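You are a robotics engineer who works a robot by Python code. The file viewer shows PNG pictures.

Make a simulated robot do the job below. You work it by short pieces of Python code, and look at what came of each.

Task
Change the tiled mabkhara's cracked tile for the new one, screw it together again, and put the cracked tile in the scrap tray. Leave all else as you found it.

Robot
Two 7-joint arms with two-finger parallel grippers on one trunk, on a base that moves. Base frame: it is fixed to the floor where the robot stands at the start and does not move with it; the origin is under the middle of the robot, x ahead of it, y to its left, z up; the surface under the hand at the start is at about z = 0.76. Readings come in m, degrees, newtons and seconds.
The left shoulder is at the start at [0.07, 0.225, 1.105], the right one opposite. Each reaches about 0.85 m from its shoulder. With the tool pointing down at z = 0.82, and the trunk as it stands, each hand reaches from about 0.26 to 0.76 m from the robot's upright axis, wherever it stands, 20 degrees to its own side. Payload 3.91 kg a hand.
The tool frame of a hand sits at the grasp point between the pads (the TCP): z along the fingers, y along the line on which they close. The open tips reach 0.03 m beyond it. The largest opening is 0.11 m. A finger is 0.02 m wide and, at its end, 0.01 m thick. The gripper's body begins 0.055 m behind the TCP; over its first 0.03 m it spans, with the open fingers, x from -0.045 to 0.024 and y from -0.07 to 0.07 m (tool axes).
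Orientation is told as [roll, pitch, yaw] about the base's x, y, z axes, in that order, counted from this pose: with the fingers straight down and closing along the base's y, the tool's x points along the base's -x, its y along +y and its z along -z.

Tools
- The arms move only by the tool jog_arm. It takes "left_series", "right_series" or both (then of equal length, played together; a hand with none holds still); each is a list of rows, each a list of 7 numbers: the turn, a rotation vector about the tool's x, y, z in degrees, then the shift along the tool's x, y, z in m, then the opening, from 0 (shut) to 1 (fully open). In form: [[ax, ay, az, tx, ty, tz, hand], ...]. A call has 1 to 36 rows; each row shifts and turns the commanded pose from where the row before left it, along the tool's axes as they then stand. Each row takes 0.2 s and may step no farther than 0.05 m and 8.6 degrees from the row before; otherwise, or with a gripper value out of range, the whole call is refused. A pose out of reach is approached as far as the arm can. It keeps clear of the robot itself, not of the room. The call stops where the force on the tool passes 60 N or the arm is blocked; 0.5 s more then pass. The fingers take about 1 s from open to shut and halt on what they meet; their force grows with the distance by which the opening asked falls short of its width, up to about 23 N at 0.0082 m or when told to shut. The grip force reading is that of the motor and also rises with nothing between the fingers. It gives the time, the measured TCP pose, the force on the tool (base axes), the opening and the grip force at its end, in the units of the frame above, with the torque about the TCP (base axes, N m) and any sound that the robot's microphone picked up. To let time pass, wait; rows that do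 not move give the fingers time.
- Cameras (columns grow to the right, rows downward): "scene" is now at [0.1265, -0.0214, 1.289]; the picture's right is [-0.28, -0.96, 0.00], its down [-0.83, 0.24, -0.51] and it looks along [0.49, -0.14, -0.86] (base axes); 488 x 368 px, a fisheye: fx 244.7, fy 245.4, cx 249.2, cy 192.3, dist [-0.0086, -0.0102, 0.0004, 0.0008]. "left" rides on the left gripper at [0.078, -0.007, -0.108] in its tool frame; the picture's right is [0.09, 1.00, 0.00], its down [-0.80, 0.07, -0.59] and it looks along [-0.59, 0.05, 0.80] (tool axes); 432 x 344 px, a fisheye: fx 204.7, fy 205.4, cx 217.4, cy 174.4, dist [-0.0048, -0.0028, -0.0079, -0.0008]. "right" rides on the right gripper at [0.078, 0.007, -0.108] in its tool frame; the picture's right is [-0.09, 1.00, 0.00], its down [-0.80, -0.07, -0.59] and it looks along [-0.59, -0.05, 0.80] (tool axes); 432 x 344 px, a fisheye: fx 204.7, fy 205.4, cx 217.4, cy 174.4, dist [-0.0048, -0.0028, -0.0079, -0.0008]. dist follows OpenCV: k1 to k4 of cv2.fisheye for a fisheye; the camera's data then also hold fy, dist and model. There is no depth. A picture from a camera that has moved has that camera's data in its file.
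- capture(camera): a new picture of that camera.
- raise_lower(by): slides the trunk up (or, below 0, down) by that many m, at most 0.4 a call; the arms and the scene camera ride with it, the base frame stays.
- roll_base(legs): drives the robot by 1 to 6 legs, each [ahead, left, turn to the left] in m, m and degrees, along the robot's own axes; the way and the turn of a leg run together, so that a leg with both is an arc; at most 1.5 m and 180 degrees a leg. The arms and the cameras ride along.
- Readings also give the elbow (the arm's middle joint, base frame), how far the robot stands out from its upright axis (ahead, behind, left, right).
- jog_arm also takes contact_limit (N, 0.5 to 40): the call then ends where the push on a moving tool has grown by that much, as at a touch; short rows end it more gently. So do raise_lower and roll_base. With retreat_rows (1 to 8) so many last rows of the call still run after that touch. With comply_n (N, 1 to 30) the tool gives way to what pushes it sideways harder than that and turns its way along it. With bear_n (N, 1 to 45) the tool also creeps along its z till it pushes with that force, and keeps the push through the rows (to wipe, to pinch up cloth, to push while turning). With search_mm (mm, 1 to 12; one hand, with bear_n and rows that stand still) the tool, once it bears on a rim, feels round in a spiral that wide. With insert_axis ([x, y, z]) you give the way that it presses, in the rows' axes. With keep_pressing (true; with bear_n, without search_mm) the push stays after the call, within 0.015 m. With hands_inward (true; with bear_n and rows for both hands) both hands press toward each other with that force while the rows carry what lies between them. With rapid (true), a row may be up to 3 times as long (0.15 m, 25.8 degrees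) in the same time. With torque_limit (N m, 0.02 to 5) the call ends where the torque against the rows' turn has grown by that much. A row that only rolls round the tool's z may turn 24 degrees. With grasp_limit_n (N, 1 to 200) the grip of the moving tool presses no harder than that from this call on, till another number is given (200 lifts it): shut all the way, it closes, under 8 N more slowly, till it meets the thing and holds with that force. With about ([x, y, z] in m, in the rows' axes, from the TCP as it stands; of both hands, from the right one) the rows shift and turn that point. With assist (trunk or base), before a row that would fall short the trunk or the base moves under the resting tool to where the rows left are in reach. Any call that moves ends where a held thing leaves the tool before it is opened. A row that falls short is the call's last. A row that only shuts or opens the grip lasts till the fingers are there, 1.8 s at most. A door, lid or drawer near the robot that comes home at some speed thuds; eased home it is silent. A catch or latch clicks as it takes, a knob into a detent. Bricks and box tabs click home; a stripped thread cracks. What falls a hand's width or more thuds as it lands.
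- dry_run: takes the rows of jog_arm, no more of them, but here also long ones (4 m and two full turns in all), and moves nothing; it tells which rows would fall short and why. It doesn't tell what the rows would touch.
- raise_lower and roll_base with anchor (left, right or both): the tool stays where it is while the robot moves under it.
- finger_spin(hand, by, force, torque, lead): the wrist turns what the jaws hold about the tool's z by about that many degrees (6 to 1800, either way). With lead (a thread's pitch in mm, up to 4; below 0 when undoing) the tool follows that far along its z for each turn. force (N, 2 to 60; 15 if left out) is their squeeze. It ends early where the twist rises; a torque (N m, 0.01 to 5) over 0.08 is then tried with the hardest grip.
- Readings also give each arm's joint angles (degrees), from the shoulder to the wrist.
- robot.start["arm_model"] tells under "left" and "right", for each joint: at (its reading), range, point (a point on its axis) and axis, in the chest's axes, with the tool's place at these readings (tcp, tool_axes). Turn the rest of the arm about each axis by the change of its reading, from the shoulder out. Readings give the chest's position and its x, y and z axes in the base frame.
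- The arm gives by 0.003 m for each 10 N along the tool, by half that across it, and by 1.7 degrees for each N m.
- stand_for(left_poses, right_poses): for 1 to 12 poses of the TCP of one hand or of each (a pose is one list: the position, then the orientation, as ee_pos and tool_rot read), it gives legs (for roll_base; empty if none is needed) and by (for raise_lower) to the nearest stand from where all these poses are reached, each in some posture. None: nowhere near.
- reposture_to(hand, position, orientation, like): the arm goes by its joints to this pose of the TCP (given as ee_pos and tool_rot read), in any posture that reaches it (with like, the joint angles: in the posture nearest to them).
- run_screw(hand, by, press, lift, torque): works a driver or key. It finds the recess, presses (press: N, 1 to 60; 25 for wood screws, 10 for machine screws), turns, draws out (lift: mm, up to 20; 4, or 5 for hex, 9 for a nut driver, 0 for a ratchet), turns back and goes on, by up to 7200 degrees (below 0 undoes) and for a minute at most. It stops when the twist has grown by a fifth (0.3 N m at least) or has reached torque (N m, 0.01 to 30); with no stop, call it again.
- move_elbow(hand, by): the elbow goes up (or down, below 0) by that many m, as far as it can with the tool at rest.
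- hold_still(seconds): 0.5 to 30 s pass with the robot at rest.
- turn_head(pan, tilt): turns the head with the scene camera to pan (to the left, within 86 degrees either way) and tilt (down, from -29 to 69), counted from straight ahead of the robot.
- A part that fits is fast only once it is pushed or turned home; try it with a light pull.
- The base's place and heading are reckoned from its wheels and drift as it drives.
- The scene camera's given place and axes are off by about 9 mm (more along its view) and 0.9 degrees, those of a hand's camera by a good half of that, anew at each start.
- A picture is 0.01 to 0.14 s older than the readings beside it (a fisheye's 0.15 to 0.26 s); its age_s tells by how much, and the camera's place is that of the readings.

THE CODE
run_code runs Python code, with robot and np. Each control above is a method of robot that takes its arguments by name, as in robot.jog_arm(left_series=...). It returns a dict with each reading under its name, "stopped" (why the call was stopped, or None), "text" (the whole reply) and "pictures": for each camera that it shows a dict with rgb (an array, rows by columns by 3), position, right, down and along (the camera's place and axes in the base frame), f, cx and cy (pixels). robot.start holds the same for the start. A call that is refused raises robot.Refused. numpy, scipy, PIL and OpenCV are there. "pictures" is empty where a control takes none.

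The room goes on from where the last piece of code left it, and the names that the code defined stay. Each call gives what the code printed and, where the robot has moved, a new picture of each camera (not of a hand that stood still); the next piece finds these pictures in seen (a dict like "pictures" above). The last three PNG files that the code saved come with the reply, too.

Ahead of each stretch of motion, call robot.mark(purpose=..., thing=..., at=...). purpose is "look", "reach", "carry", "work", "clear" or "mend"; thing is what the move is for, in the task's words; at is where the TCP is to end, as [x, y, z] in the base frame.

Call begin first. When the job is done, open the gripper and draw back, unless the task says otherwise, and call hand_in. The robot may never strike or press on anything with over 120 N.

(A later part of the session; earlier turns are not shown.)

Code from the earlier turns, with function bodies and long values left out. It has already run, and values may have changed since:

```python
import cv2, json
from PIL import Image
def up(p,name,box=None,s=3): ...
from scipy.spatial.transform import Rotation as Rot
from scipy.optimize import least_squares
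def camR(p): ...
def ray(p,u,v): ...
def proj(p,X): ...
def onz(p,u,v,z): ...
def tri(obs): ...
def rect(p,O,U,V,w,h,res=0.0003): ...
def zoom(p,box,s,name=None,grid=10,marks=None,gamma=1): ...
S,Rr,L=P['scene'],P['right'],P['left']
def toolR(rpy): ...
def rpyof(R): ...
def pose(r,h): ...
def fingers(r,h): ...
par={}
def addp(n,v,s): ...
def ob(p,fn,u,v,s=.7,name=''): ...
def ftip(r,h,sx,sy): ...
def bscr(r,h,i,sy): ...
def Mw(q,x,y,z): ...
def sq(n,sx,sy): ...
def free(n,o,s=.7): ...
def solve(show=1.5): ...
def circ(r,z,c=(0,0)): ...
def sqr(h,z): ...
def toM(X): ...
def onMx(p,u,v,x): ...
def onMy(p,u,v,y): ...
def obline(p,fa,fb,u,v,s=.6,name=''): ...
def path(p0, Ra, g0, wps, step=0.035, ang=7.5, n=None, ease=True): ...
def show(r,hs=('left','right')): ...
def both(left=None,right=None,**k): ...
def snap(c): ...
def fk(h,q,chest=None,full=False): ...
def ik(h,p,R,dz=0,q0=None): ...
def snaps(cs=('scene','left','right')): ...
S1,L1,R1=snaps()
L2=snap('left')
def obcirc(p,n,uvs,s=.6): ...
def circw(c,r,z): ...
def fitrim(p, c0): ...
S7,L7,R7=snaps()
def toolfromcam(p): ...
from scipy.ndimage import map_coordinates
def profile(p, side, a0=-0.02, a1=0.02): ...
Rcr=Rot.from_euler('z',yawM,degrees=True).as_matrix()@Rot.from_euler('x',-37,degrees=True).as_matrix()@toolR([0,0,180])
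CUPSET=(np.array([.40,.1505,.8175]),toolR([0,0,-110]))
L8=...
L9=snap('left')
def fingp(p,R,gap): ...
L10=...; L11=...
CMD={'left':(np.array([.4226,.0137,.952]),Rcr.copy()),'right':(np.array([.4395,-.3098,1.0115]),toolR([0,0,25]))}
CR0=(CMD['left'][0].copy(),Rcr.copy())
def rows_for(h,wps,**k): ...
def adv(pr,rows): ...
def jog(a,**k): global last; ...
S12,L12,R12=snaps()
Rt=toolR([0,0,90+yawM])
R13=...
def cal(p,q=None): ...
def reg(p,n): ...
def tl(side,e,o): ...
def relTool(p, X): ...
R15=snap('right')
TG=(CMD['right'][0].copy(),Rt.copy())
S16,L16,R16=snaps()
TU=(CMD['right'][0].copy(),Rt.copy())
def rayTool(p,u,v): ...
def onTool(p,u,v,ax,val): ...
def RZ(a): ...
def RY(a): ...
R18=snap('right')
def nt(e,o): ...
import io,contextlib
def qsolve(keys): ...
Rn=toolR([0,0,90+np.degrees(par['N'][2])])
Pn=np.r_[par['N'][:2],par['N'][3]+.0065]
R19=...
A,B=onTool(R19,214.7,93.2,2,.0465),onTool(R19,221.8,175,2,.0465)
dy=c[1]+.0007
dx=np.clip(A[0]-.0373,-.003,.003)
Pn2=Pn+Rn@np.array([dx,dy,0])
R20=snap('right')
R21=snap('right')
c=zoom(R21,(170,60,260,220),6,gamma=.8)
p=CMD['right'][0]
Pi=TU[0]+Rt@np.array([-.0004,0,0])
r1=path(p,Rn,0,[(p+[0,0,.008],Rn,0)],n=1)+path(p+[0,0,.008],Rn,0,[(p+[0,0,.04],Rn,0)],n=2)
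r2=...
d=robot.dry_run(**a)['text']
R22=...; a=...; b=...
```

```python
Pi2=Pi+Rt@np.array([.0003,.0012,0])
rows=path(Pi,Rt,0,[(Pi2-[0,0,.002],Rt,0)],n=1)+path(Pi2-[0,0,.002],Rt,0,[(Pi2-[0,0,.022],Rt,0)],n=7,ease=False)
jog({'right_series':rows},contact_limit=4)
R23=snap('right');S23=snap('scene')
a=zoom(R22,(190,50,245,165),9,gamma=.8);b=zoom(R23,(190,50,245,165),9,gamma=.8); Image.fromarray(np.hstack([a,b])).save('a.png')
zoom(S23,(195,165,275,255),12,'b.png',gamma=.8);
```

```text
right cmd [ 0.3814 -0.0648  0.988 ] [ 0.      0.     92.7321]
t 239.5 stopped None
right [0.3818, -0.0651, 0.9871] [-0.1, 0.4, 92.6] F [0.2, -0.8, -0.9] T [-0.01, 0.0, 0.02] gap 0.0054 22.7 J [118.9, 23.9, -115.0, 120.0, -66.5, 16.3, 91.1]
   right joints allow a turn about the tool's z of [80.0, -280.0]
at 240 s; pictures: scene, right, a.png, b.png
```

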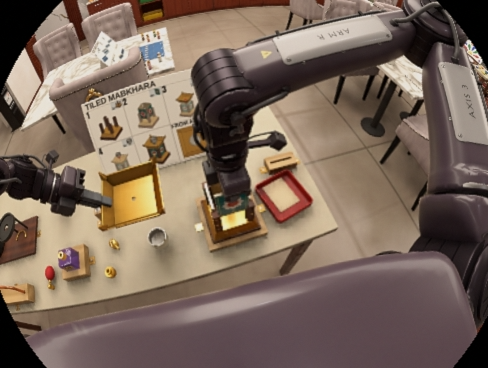

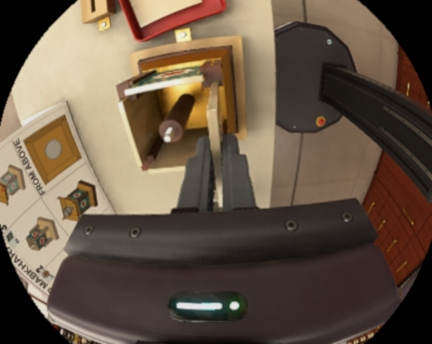

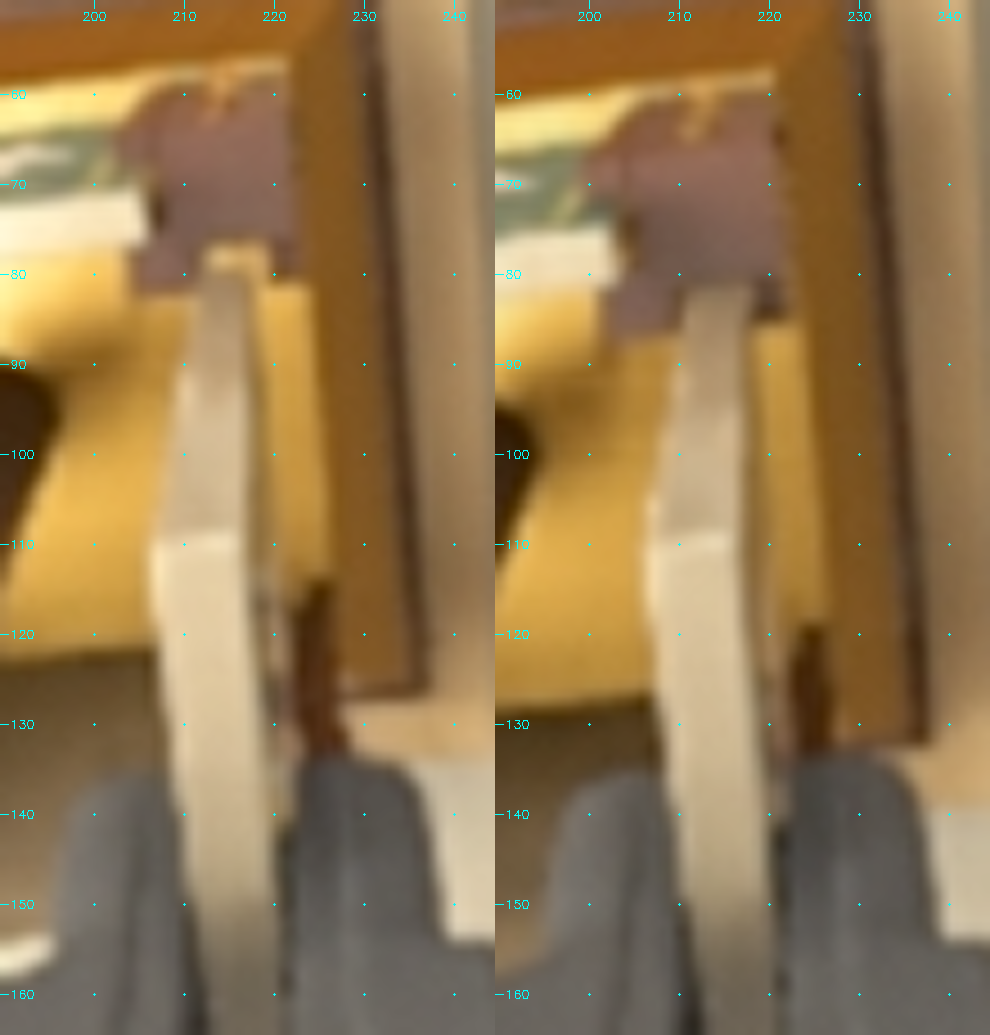

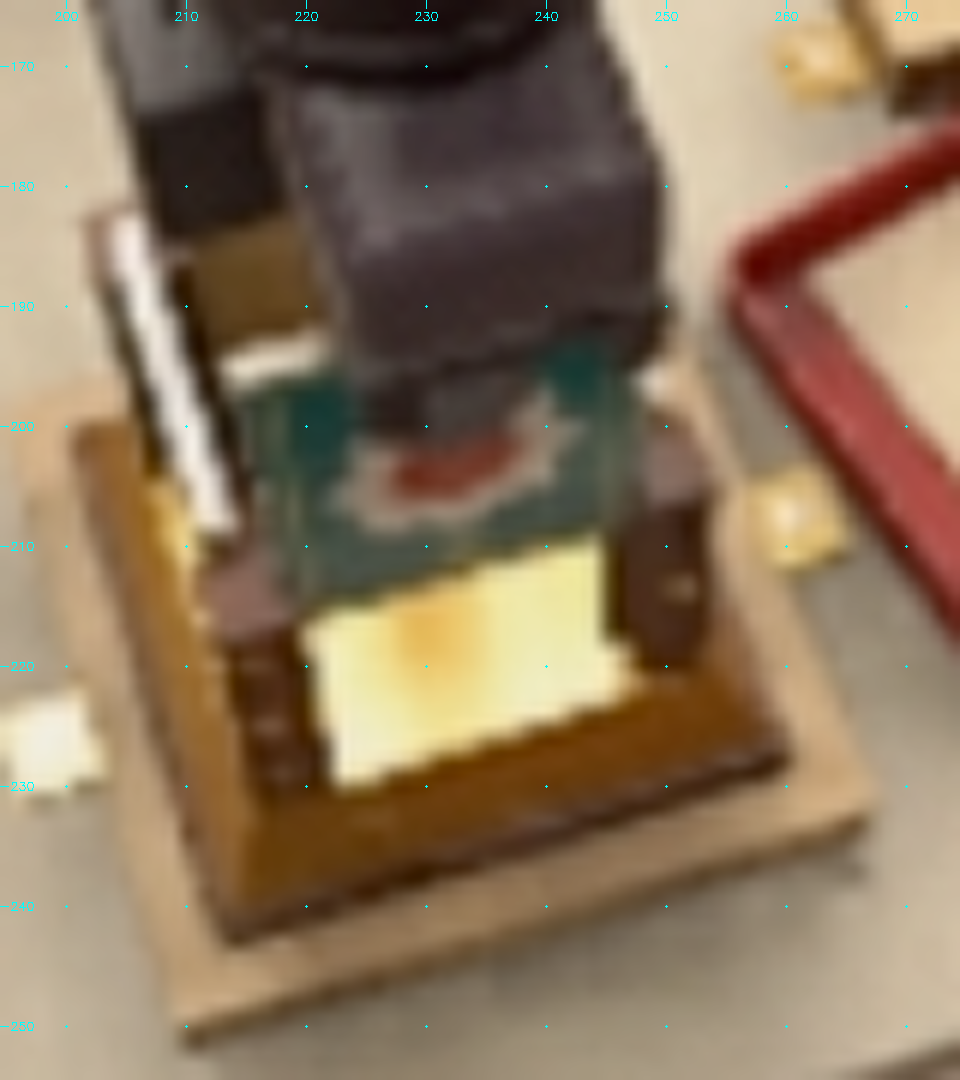

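```python
p=CMD['right'][0]; q=p+[.0003,0,0]
rows=path(p,Rt,0,[([q[0],q[1],.928],Rt,0)],n=6,ease=False)+path(np.array([q[0],q[1],.928]),Rt,0,[([q[0],q[1],.916],Rt,0)],n=6,ease=False)
jog({'right_series':rows},contact_limit=4)
R24=snap('right')
a=zoom(R15,(130,40,290,220),5,gamma=.8);b=zoom(R24,(130,40,290,220),5,gamma=.8); Image.fromarray(np.hstack([a,b])).save('a.png')
```

```text
!! commanded pose taken from the reading; planned end [ 0.3817 -0.0648  0.916 ]
right cmd [ 0.3816 -0.0672  0.921 ] [ 0.      0.     92.7321]
t 243.6 stopped stopped in row 12 (right hand): the force on the tool changed by as much as was asked; the commanded pose now lies on the row's line, as far along as the tool got
right [0.3816, -0.0672, 0.921] [-0.1, 0.4, 92.5] F [0.1, 0.5, -2.1] T [-0.02, -0.03, 0.01] gap 0.0054 22.6 J [111.2, 20.9, -121.0, 117.0, -61.1, 7.3, 90.0]
   right joints allow a turn about the tool's z of [90.0, -270.0]
   stopped in row 12 (right hand) the force on the tool changed by as much as was asked; the commanded pose now lies on the row's line, as far along as the tool got
at 244 s; pictures: scene, right, a.png
```

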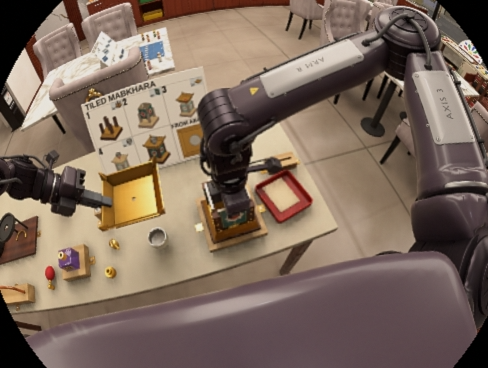

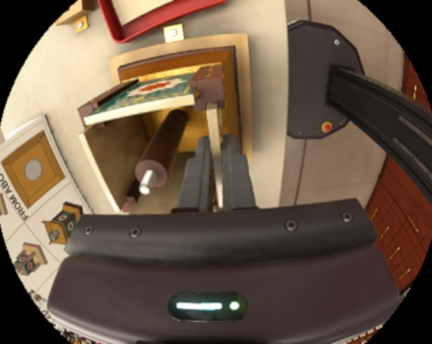

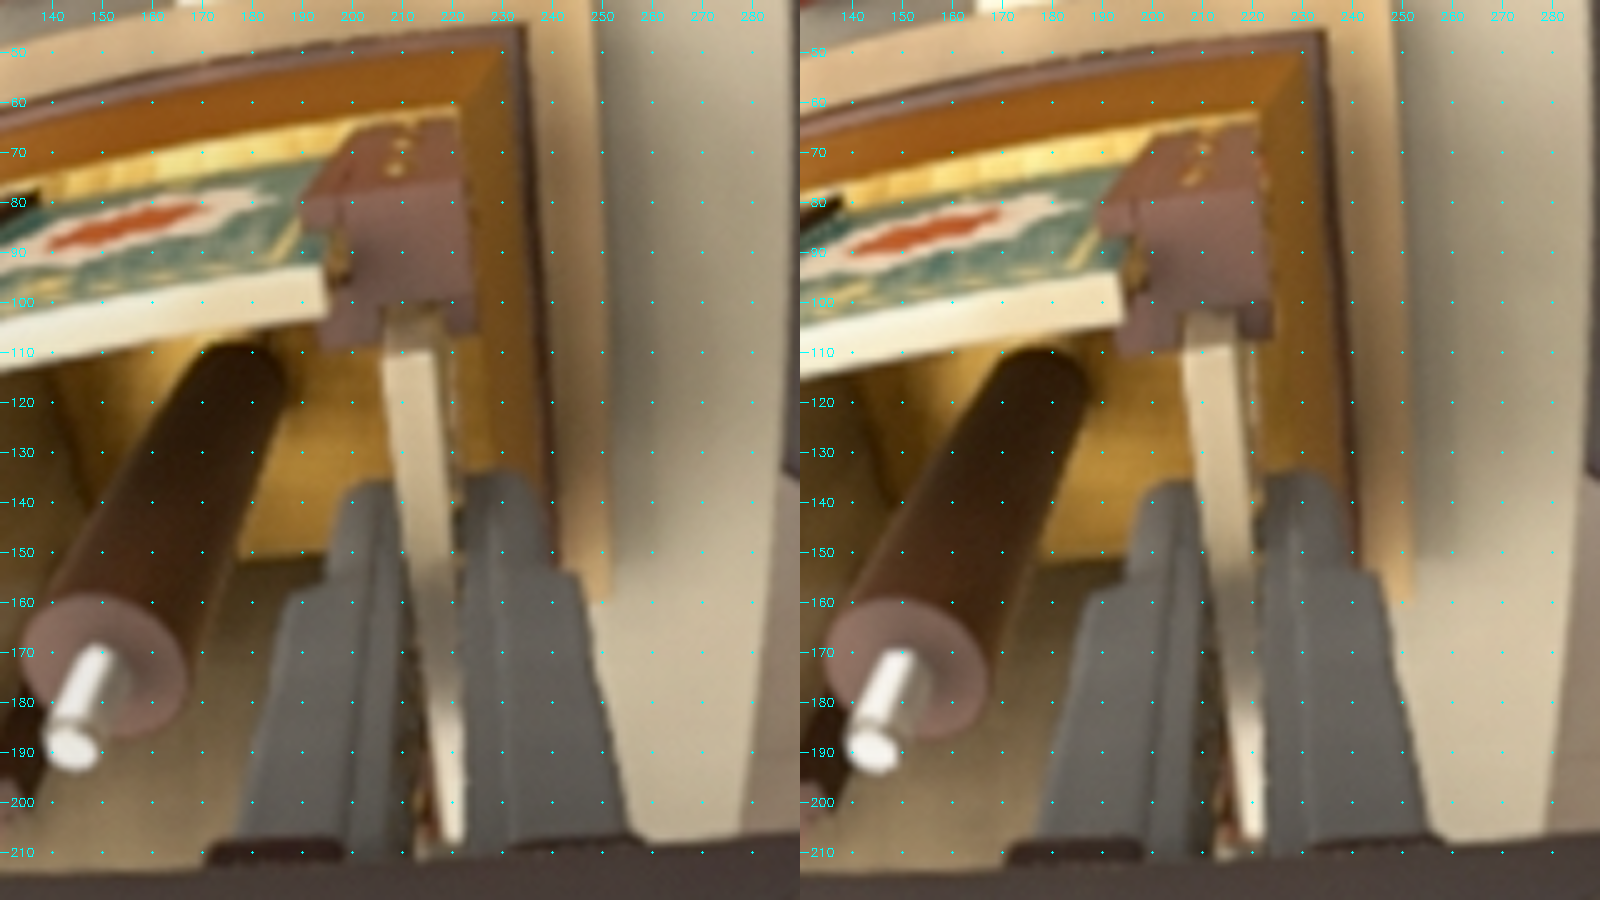

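```python
CMD['right']=(np.array([.3817,-.0652,.921]),Rt.copy()); p=CMD['right'][0]
robot.mark(purpose='clear',thing='new tile',at=[.3817,-.0652,.985])
jog({'right_series':[[0,0,0,0,0,0,.2]]+path(p,Rt,.2,[(p+[0,0,.064],Rt,.25)],n=3)})
R25=snap('right')
a=zoom(R13,(120,40,260,190),6,gamma=.8);b=zoom(R25,(120,40,260,190),6,gamma=.8); Image.fromarray(np.hstack([a,b])).save('a.png')
robot.mark(purpose='carry',thing="mabkhara's crown",at=CR0[0].tolist())
a=both(left=[(CR0[0]+[0,.19,.058],Rcr,0),(CR0[0]+[0,.02,.056],Rcr,0),(CR0[0]+[0,0,.045],Rcr,0)],right=[([.39,-.12,1.0],toolR([0,0,85]),.25),([.42,-.25,1.005],toolR([0,0,45]),.25),([.44,-.31,.985],toolR([0,0,25]),.25)],step=.028)
d=robot.dry_run(**a)['text'];print(d)
if d.startswith('every'):
    jog(a); S26,L26,R26=snaps()
    a=zoom(L12,(140,10,350,225),4,gamma=.8);b=zoom(L26,(140,10,350,225),4,gamma=.8); Image.fromarray(np.hstack([a,b])).save('b.png')
    zoom(R26,(300,90,432,240),7,'c.png',gamma=.8)
```

```text
right cmd [ 0.3817 -0.0652  0.985 ] [ 0.      0.     92.7321]
t 245.5 stopped None
right [0.3822, -0.065, 0.9856] [0.1, 0.2, 92.6] F [-0.3, -0.7, 0.2] T [0.02, 0.02, 0.03] gap 0.0307 0.0 J [118.1, 24.4, -114.8, 120.0, -66.7, 15.7, 90.8]
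   right joints allow a turn about the tool's z of [80.0, -270.0]
every row is in reach
left cmd [0.4226 0.0137 0.997 ] [  37.        0.     -177.2679]
right cmd [ 0.44  -0.31   0.985] [ 0.  0. 25.]
t 248.8 stopped None
left [0.4245, 0.0141, 0.998] [37.0, -0.1, -177.1] F [-0.7, 0.8, -3.2] T [0.19, 0.03, 0.0] gap 0.002 23.6 J [101.4, 46.0, -107.4, 118.7, -41.9, 11.1, -10.8]
right [0.4386, -0.3095, 0.9855] [-0.2, 0.0, 25.1] F [-0.4, 0.6, 0.7] T [0.01, 0.01, 0.01] gap 0.028 0.0 J [124.5, 60.8, -128.9, 112.0, -76.5, 11.5, 111.8]
   left joints allow a turn about the tool's z of [170.0, -190.0]
   right joints allow a turn about the tool's z of [60.0, -280.0]
at 249 s; pictures: scene, right, left, a.png, b.png, c.png
```

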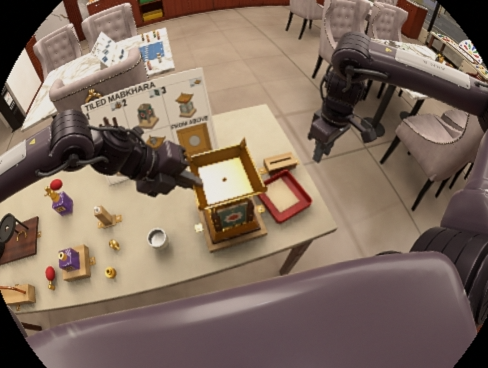

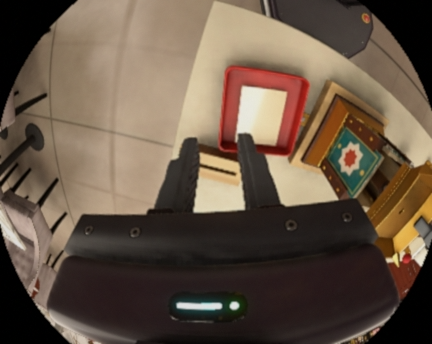

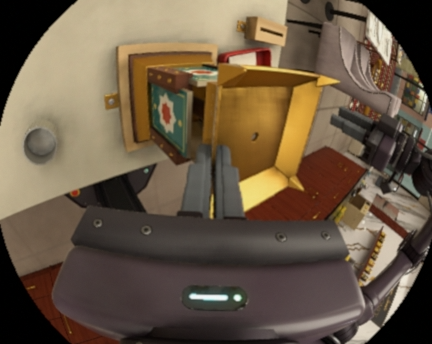

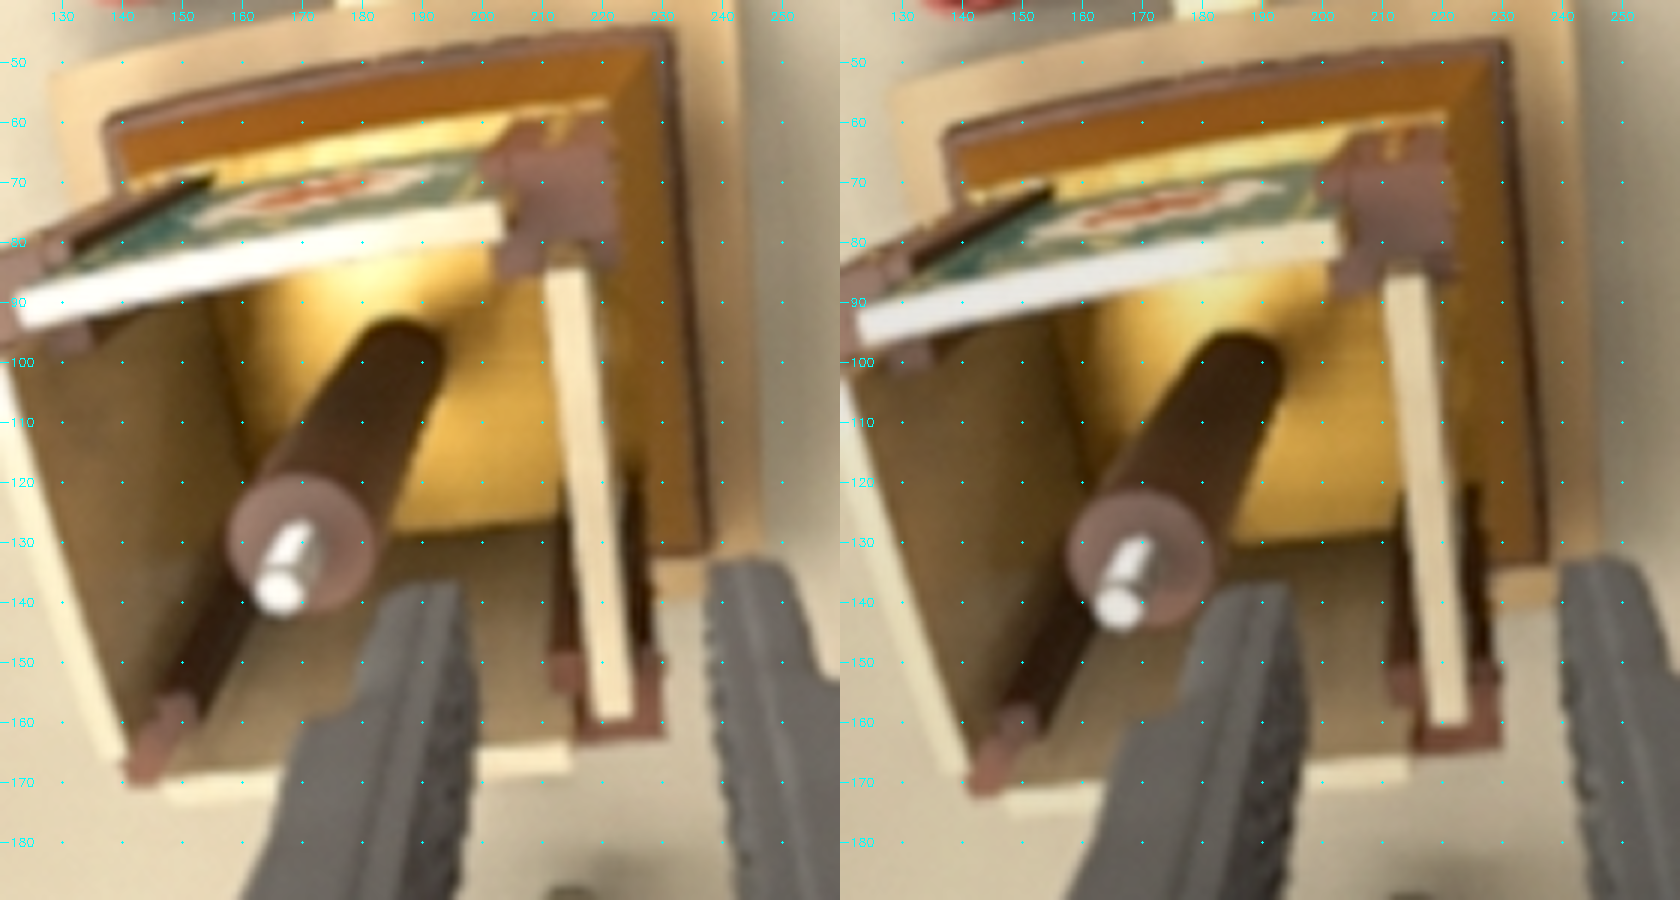

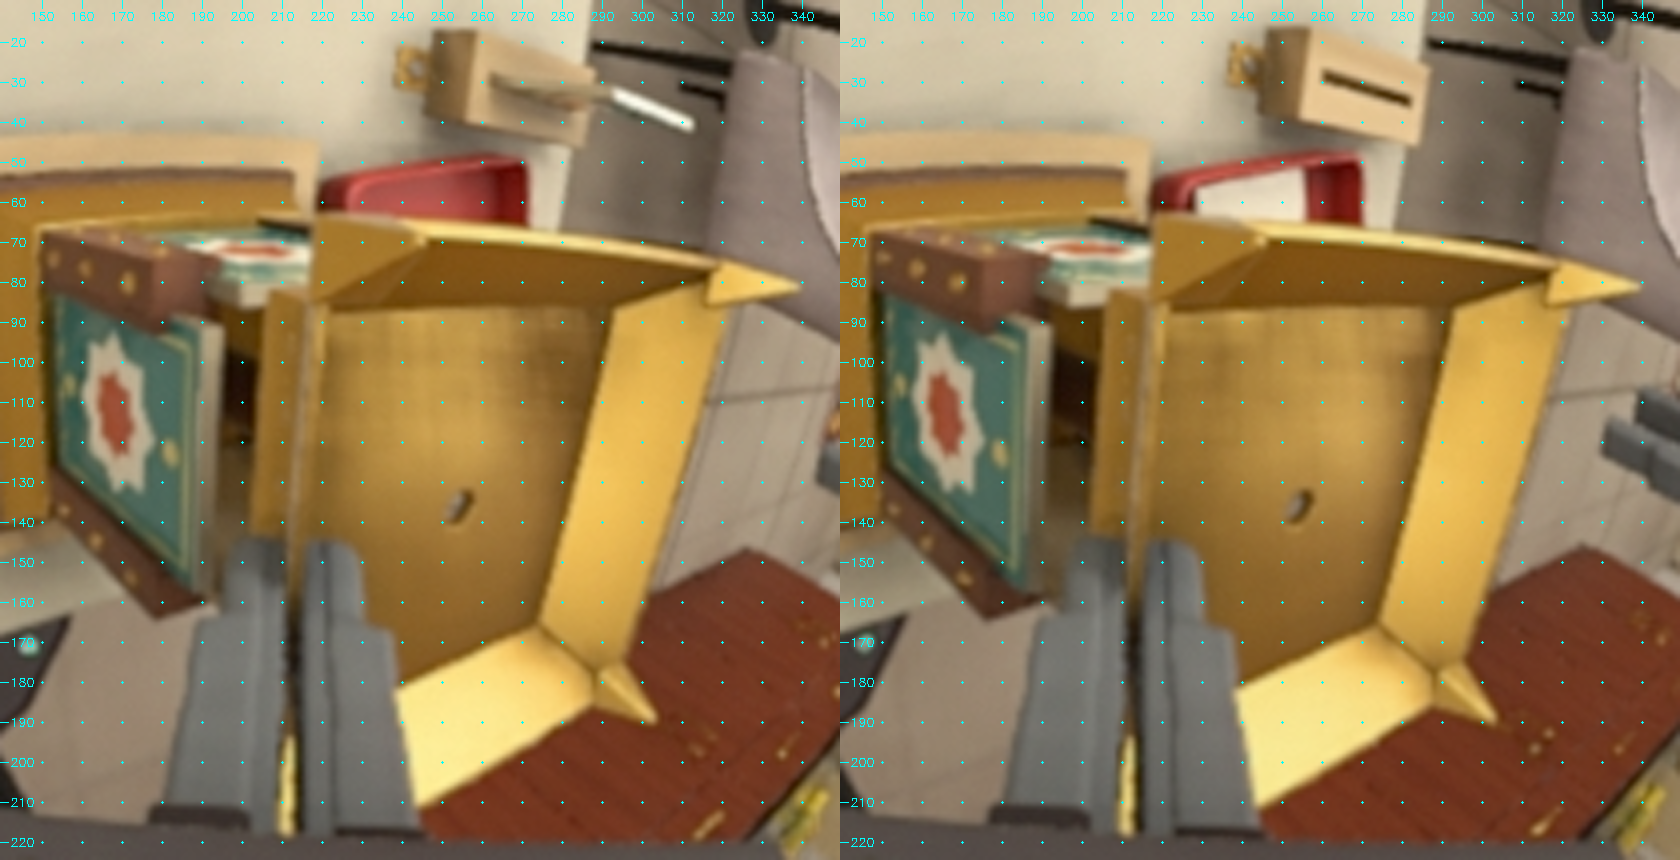

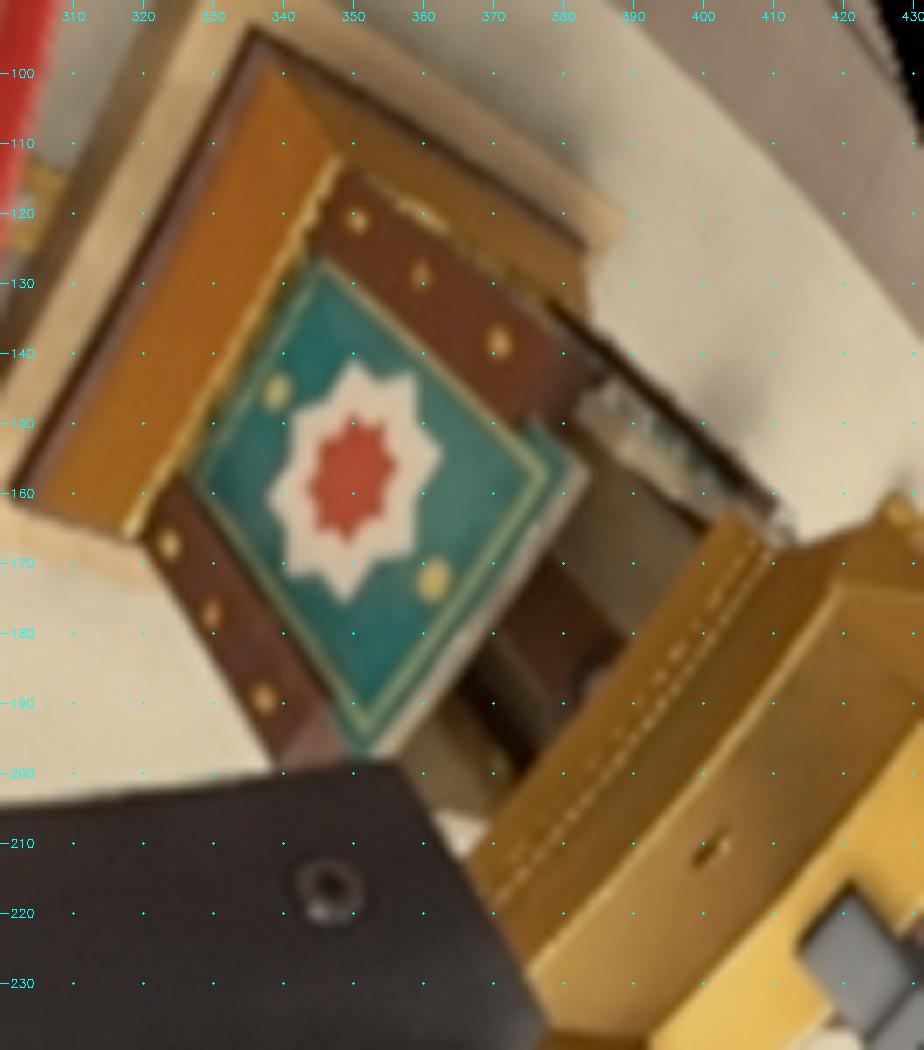

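```python
def grid3(fn,A,B,n=24): return np.array([fn(a,b) for a in np.linspace(*A,n) for b in np.linspace(*B,n)])
patches=[grid3(lambda a,b:Mw(par,a,.048,b),(-.012,.032),(.825,.885),30),grid3(lambda a,b:Mw(par,a,.054,b),(.037,.052),(.822,.885)),
 grid3(lambda a,b:Mw(par,a,b,.7615),(-.014,.014),(.087,.11),16),grid3(lambda a,b:Mw(par,a,b,.7787),(.055,.095),(.055,.09)),grid3(lambda a,b:Mw(par,a,b,.7787),(-.095,-.06),(.06,.09)),
 grid3(lambda a,b:Mw(par,a,b,.7787),(.066,.095),(-.095,-.06)),grid3(lambda a,b:np.array([a,b,.76]),(.555,.58),(-.22,-.197),14)]
def gray(p): return cv2.GaussianBlur(p['rgb'].astype(np.float32),(0,0),.9)
def samp(g,uv): 
    v=np.concatenate([map_coordinates(g[...,i],[uv[:,1],uv[:,0]],order=3,mode='nearest',prefilter=False) for i in range(3)]).reshape(3,-1); v=v-v.mean(1,keepdims=True); return (v/v.std()).ravel()
def moved(c,x,about):
    o=dict(c); Q=Rot.from_rotvec(x[3:]/1000).as_matrix(); o['position']=about+Q@(c['position']-about)+x[:3]/1000; o['right'],o['down'],o['along']=(Q@camR(c)).T; return o
def align(ref,cur,patches):
    c0,c1=cal(ref),cal(cur); g0,g1=gray(ref),gray(cur); T=[samp(g0,proj(c0,X)) for X in patches]; ab=c1['position']
    f=lambda x:np.concatenate([samp(g1,proj(moved(c1,x,ab),X))-t for X,t in zip(patches,T)]+[x[3:]/3,x[:3]/3])
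    o=least_squares(f,np.zeros(6),diff_step=None,loss='soft_l1',f_scale=.3,method='trf',jac='3-point')
    print('align',o.x.round(1),'rms',np.sqrt(np.mean(o.fun**2)).round(2)); return moved(c1,o.x,ab)
def crown_off(cur):
    c0=cal(L11); c1=align(L11,cur,patches); Q=camR(c1)@camR(c0).T; H=Mw(par,0,0,.917)
    d=c1['position']+Q@(H-c0['position'])-H; w=np.degrees(Rot.from_matrix(Q).as_rotvec()); print('hole off',d*1000,'turn',w); return d,w
crown_off(L10);crown_off(L12);d26,w26=crown_off(L26)
```

```text
align [-2.9 -0.1 -0.3 -1.   0.5 -0. ] rms 0.13
hole off [-0.4004  1.2208 -1.218 ] turn [ 0.3279  0.0954 -0.0192]
align [-0.9  0.8  1.2 -3.   1.   0.6] rms 0.18
hole off [ 0.7162  2.2722 43.9506] turn [ 0.5967  0.2108 -0.0103]
align [-0.6  0.9  0.6 -4.3  4.6  0.2] rms 0.18
hole off [ 0.7807 -0.0659 44.8668] turn [0.1789 0.3957 0.0021]
at 249 s; pictures: none, as the robot has not moved
```

```python
p=CMD['left'][0]; q=p+[-.0006,0,0]
rows=path(p,Rcr,0,[(q-[0,0,.01],Rcr,0)],n=2,ease=False)+path(q-[0,0,.01],Rcr,0,[(q-[0,0,.049],Rcr,0)],n=13,ease=False)
jog({'left_series':rows},contact_limit=4)
S27,L27,R27=snaps(); d27,w27=crown_off(L27)
a=zoom(L11,(140,10,350,225),4,gamma=.8);b=zoom(L27,(140,10,350,225),4,gamma=.8); Image.fromarray(np.hstack([a,b])).save('b.png')
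```

```text
!! commanded pose taken from the reading; planned end [0.422  0.0137 0.948 ]
left cmd [0.4235 0.0131 0.9531] [  37.        0.     -177.2679]
t 252.5 stopped stopped in row 15 (left hand): the force on the tool changed by as much as was asked; the commanded pose now lies on the row's line, as far along as the tool got
left [0.4235, 0.0131, 0.9531] [37.5, 0.0, -177.2] F [-0.3, 0.5, 0.4] T [0.01, -0.03, -0.01] gap 0.002 23.1 J [95.6, 45.3, -109.8, 116.6, -38.0, 7.2, -15.8]
   left joints allow a turn about the tool's z of [170.0, -200.0]
   stopped in row 15 (left hand) the force on the tool changed by as much as was asked; the commanded pose now lies on the row's line, as far along as the tool got
align [-1.9 -1.3  0.8  0.7  1.  -0.4] rms 0.12
hole off [-0.4236 -0.372  -0.1279] turn [-0.0226  0.0113 -0.0704]
at 252 s; pictures: scene, left, b.png
```

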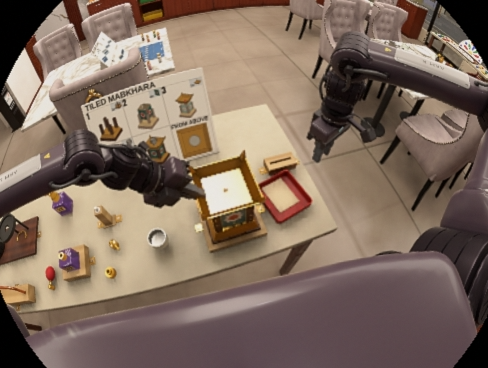

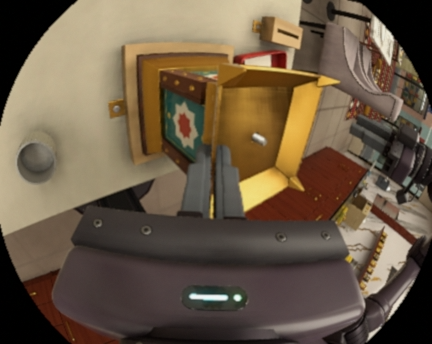

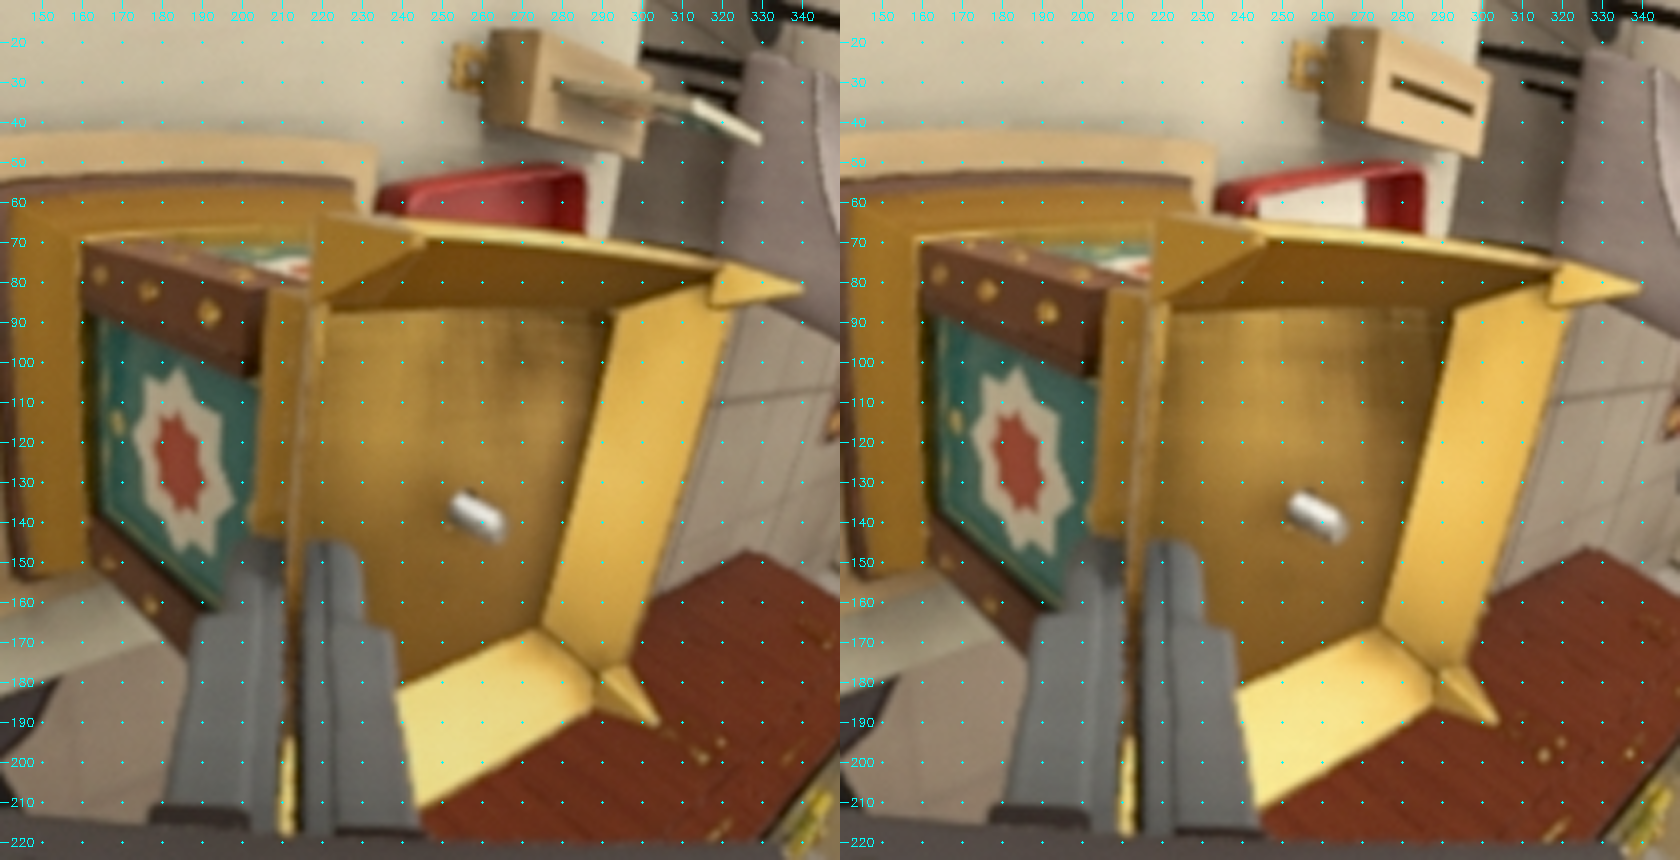

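```python
CMD['left']=(np.array([.422,.0137,.952]),Rcr.copy()); p=CMD['left'][0]
def rimTool(pic,uvs,r=.0253):
    def f(x):
        return [np.linalg.norm(onTool(pic,u,v,2,x[2])[:2]-x[:2])-r for u,v in uvs]
    return least_squares(f,[0,0,0.],x_scale=.001).x
c8=rimTool(L8,[(212.5,141.3),(212.5,202),(175,172),(250.3,172)]); print('cup in tool at release',c8)
print('L2',rimTool(L2,[(210,148.7),(210,209.5),(172.7,180),(247.7,180)]))
Pc=CUPSET[0]+CUPSET[1]@np.array([c8[0],c8[1],0]); Pc[2]=.816; Rc=CUPSET[1]; print(Pc)
robot.mark(purpose='clear',thing="mabkhara's crown",at=(p-Rcr[:,2]*.04).tolist())
jog({'left_series':[[0,0,0,0,0,0,.18],[0,0,0,0,0,-.015,.2],[0,0,0,0,0,-.025,.2]]})
robot.mark(purpose='reach',thing='cup that screws the mabkhara together',at=Pc.tolist())
Rm=Rc@Rot.from_rotvec(.5*Rot.from_matrix(Rc.T@Rcr).as_rotvec()).as_matrix()
a=both(left=[([.417,.075,.985],Rc@Rot.from_rotvec(.85*Rot.from_matrix(Rc.T@Rcr).as_rotvec()).as_matrix(),.3),([.408,.13,.95],Rm,.55),(Pc+[0,0,.075],Rc,.68),(Pc+[0,0,.04],Rc,.68)],step=.03)
d=robot.dry_run(**a)['text'];print(d)
if d.startswith('every'):
    jog(a); S28,L28,R28=snaps()
    zoom(L28,(150,90,280,215),8,'a.png',gamma=.8)
    a=zoom(S7,(180,140,280,260),8,gamma=.8);b=zoom(S28,(180,140,280,260),8,gamma=.8); Image.fromarray(np.hstack([a,b])).save('b.png')
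```

```text
cup in tool at release [0.0009 0.0001 0.0039]
L2 [-0.0023 -0.0013 -0.0006]
[0.4004 0.1513 0.816 ]
left cmd [0.4209 0.0377 0.9839] [  37.        0.     -177.2679]
t 254.4 stopped None
left [0.4214, 0.0367, 0.9853] [37.0, 0.1, -177.1] F [0.3, 1.0, -0.1] T [0.02, 0.02, -0.01] gap 0.0222 0.1 J [99.8, 50.2, -107.8, 119.7, -42.4, 11.1, -14.9]
   left joints allow a turn about the tool's z of [170.0, -190.0]
every row is in reach
left cmd [0.4004 0.1513 0.856 ] [   0.    0. -110.]
t 257.3 stopped None
left [0.4028, 0.1514, 0.8572] [-0.3, 0.0, -109.8] F [-0.4, 0.2, -0.5] T [-0.01, -0.03, 0.03] gap 0.0743 0.0 J [93.4, 39.1, -115.4, 112.1, -67.5, -6.1, 51.4]
   left joints allow a turn about the tool's z of [230.0, -120.0]
at 257 s; pictures: scene, left, a.png, b.png
```

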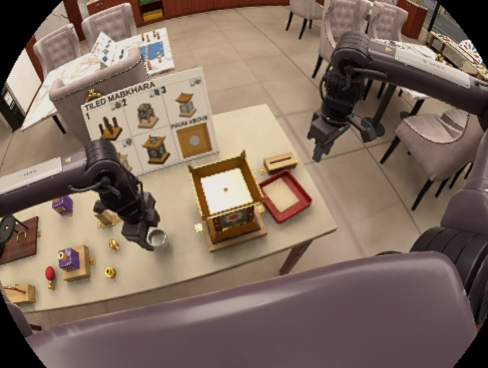

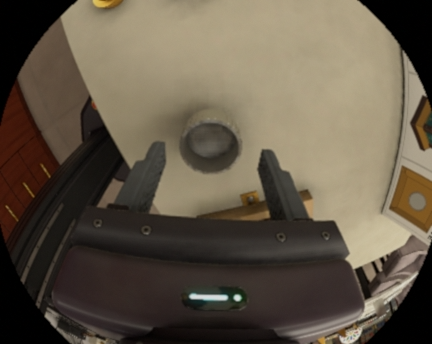

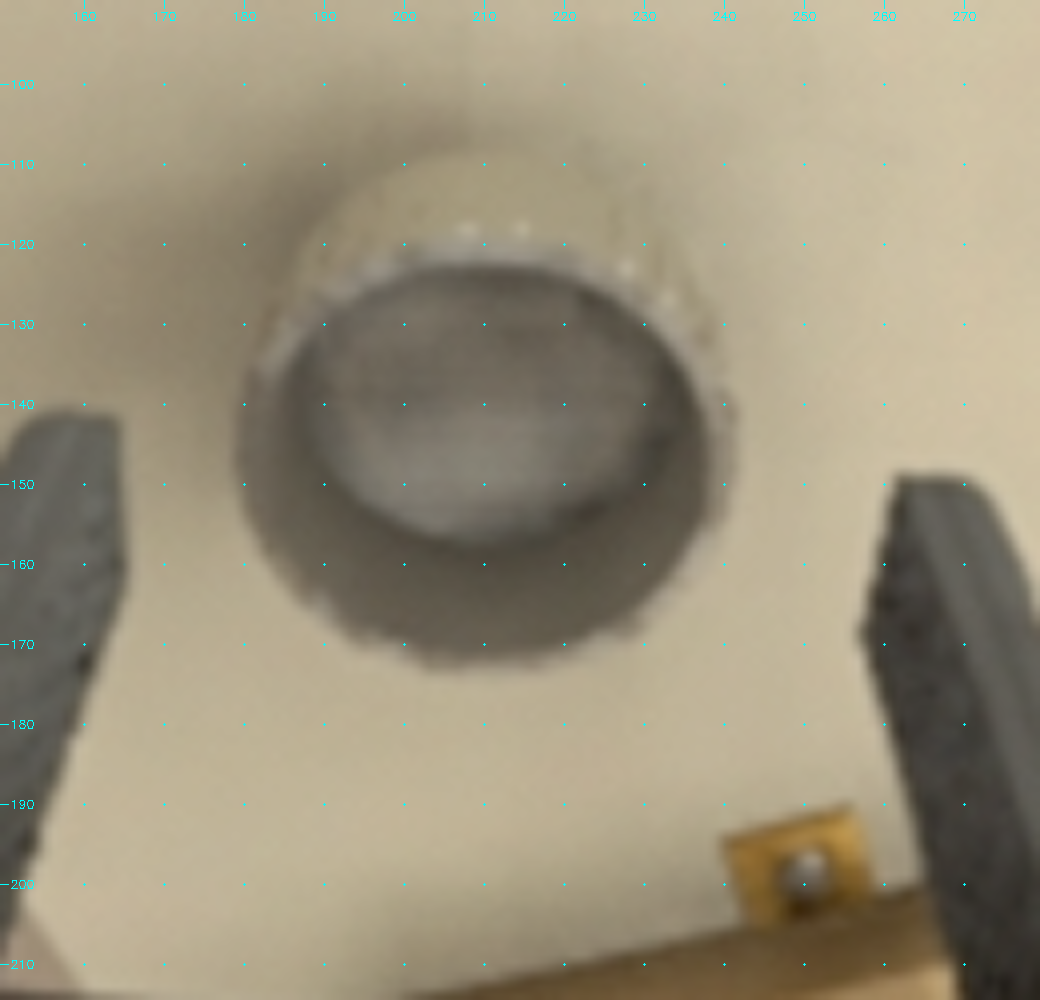

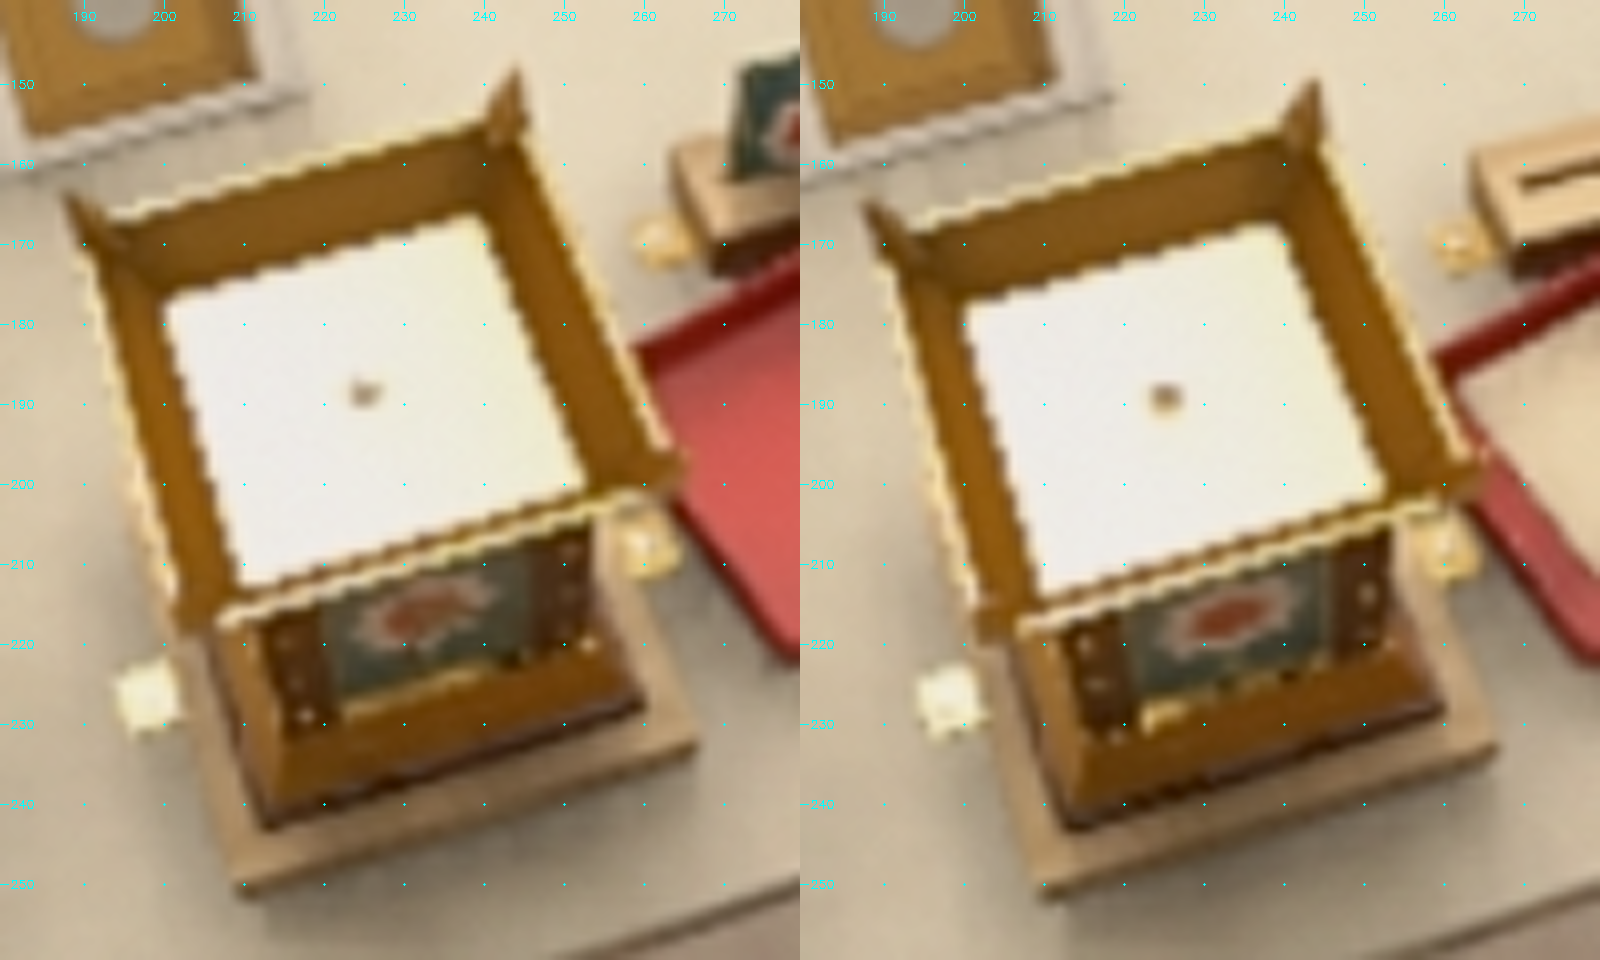

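```python
c=rimTool(L28,[(210,121),(210,171.3),(180.7,146),(239.8,146)]); print(c)
Pc2=Pc+Rc@np.array([np.clip(c[0],-.002,.002),np.clip(c[1],-.002,.002),0]); Pc2[2]=.8155
jog(both(left=[(Pc2,Rc,.6)],step=.018))
jog({'left_series':[[0,0,0,0,0,0,0]]*4})
L29=snap('left'); a=zoom(L7,(150,110,280,220),6,gamma=.7);b=zoom(L29,(150,110,280,220),6,gamma=.7); Image.fromarray(np.hstack([a,b])).save('a.png')
```

```text
[ 0.0624  0.0113 -0.1071]
left cmd [0.403  0.1525 0.8155] [   0.    0. -110.]
t 259.2 stopped None
left [0.4032, 0.1532, 0.8151] [-0.2, 0.2, -109.9] F [0.1, -0.3, 0.2] T [-0.03, -0.01, 0.03] gap 0.0658 0.1 J [89.6, 36.8, -118.9, 107.7, -62.3, -9.0, 49.0]
   left joints allow a turn about the tool's z of [230.0, -130.0]
left cmd [0.403  0.1525 0.8155] [   0.    0. -110.]
t 260.4 stopped None
left [0.4036, 0.1533, 0.8151] [0.1, 0.3, -109.9] F [-0.7, 0.9, 0.3] T [0.01, 0.0, 0.01] gap 0.0523 22.8 J [89.5, 36.9, -118.8, 107.9, -62.2, -9.4, 49.0]
   left_mean force [-0.02, 0.02, 0.01]
   right_mean force [0.13, 0.15, 0.04]
   left joints allow a turn about the tool's z of [230.0, -130.0]
at 260 s; pictures: scene, left, a.png
```

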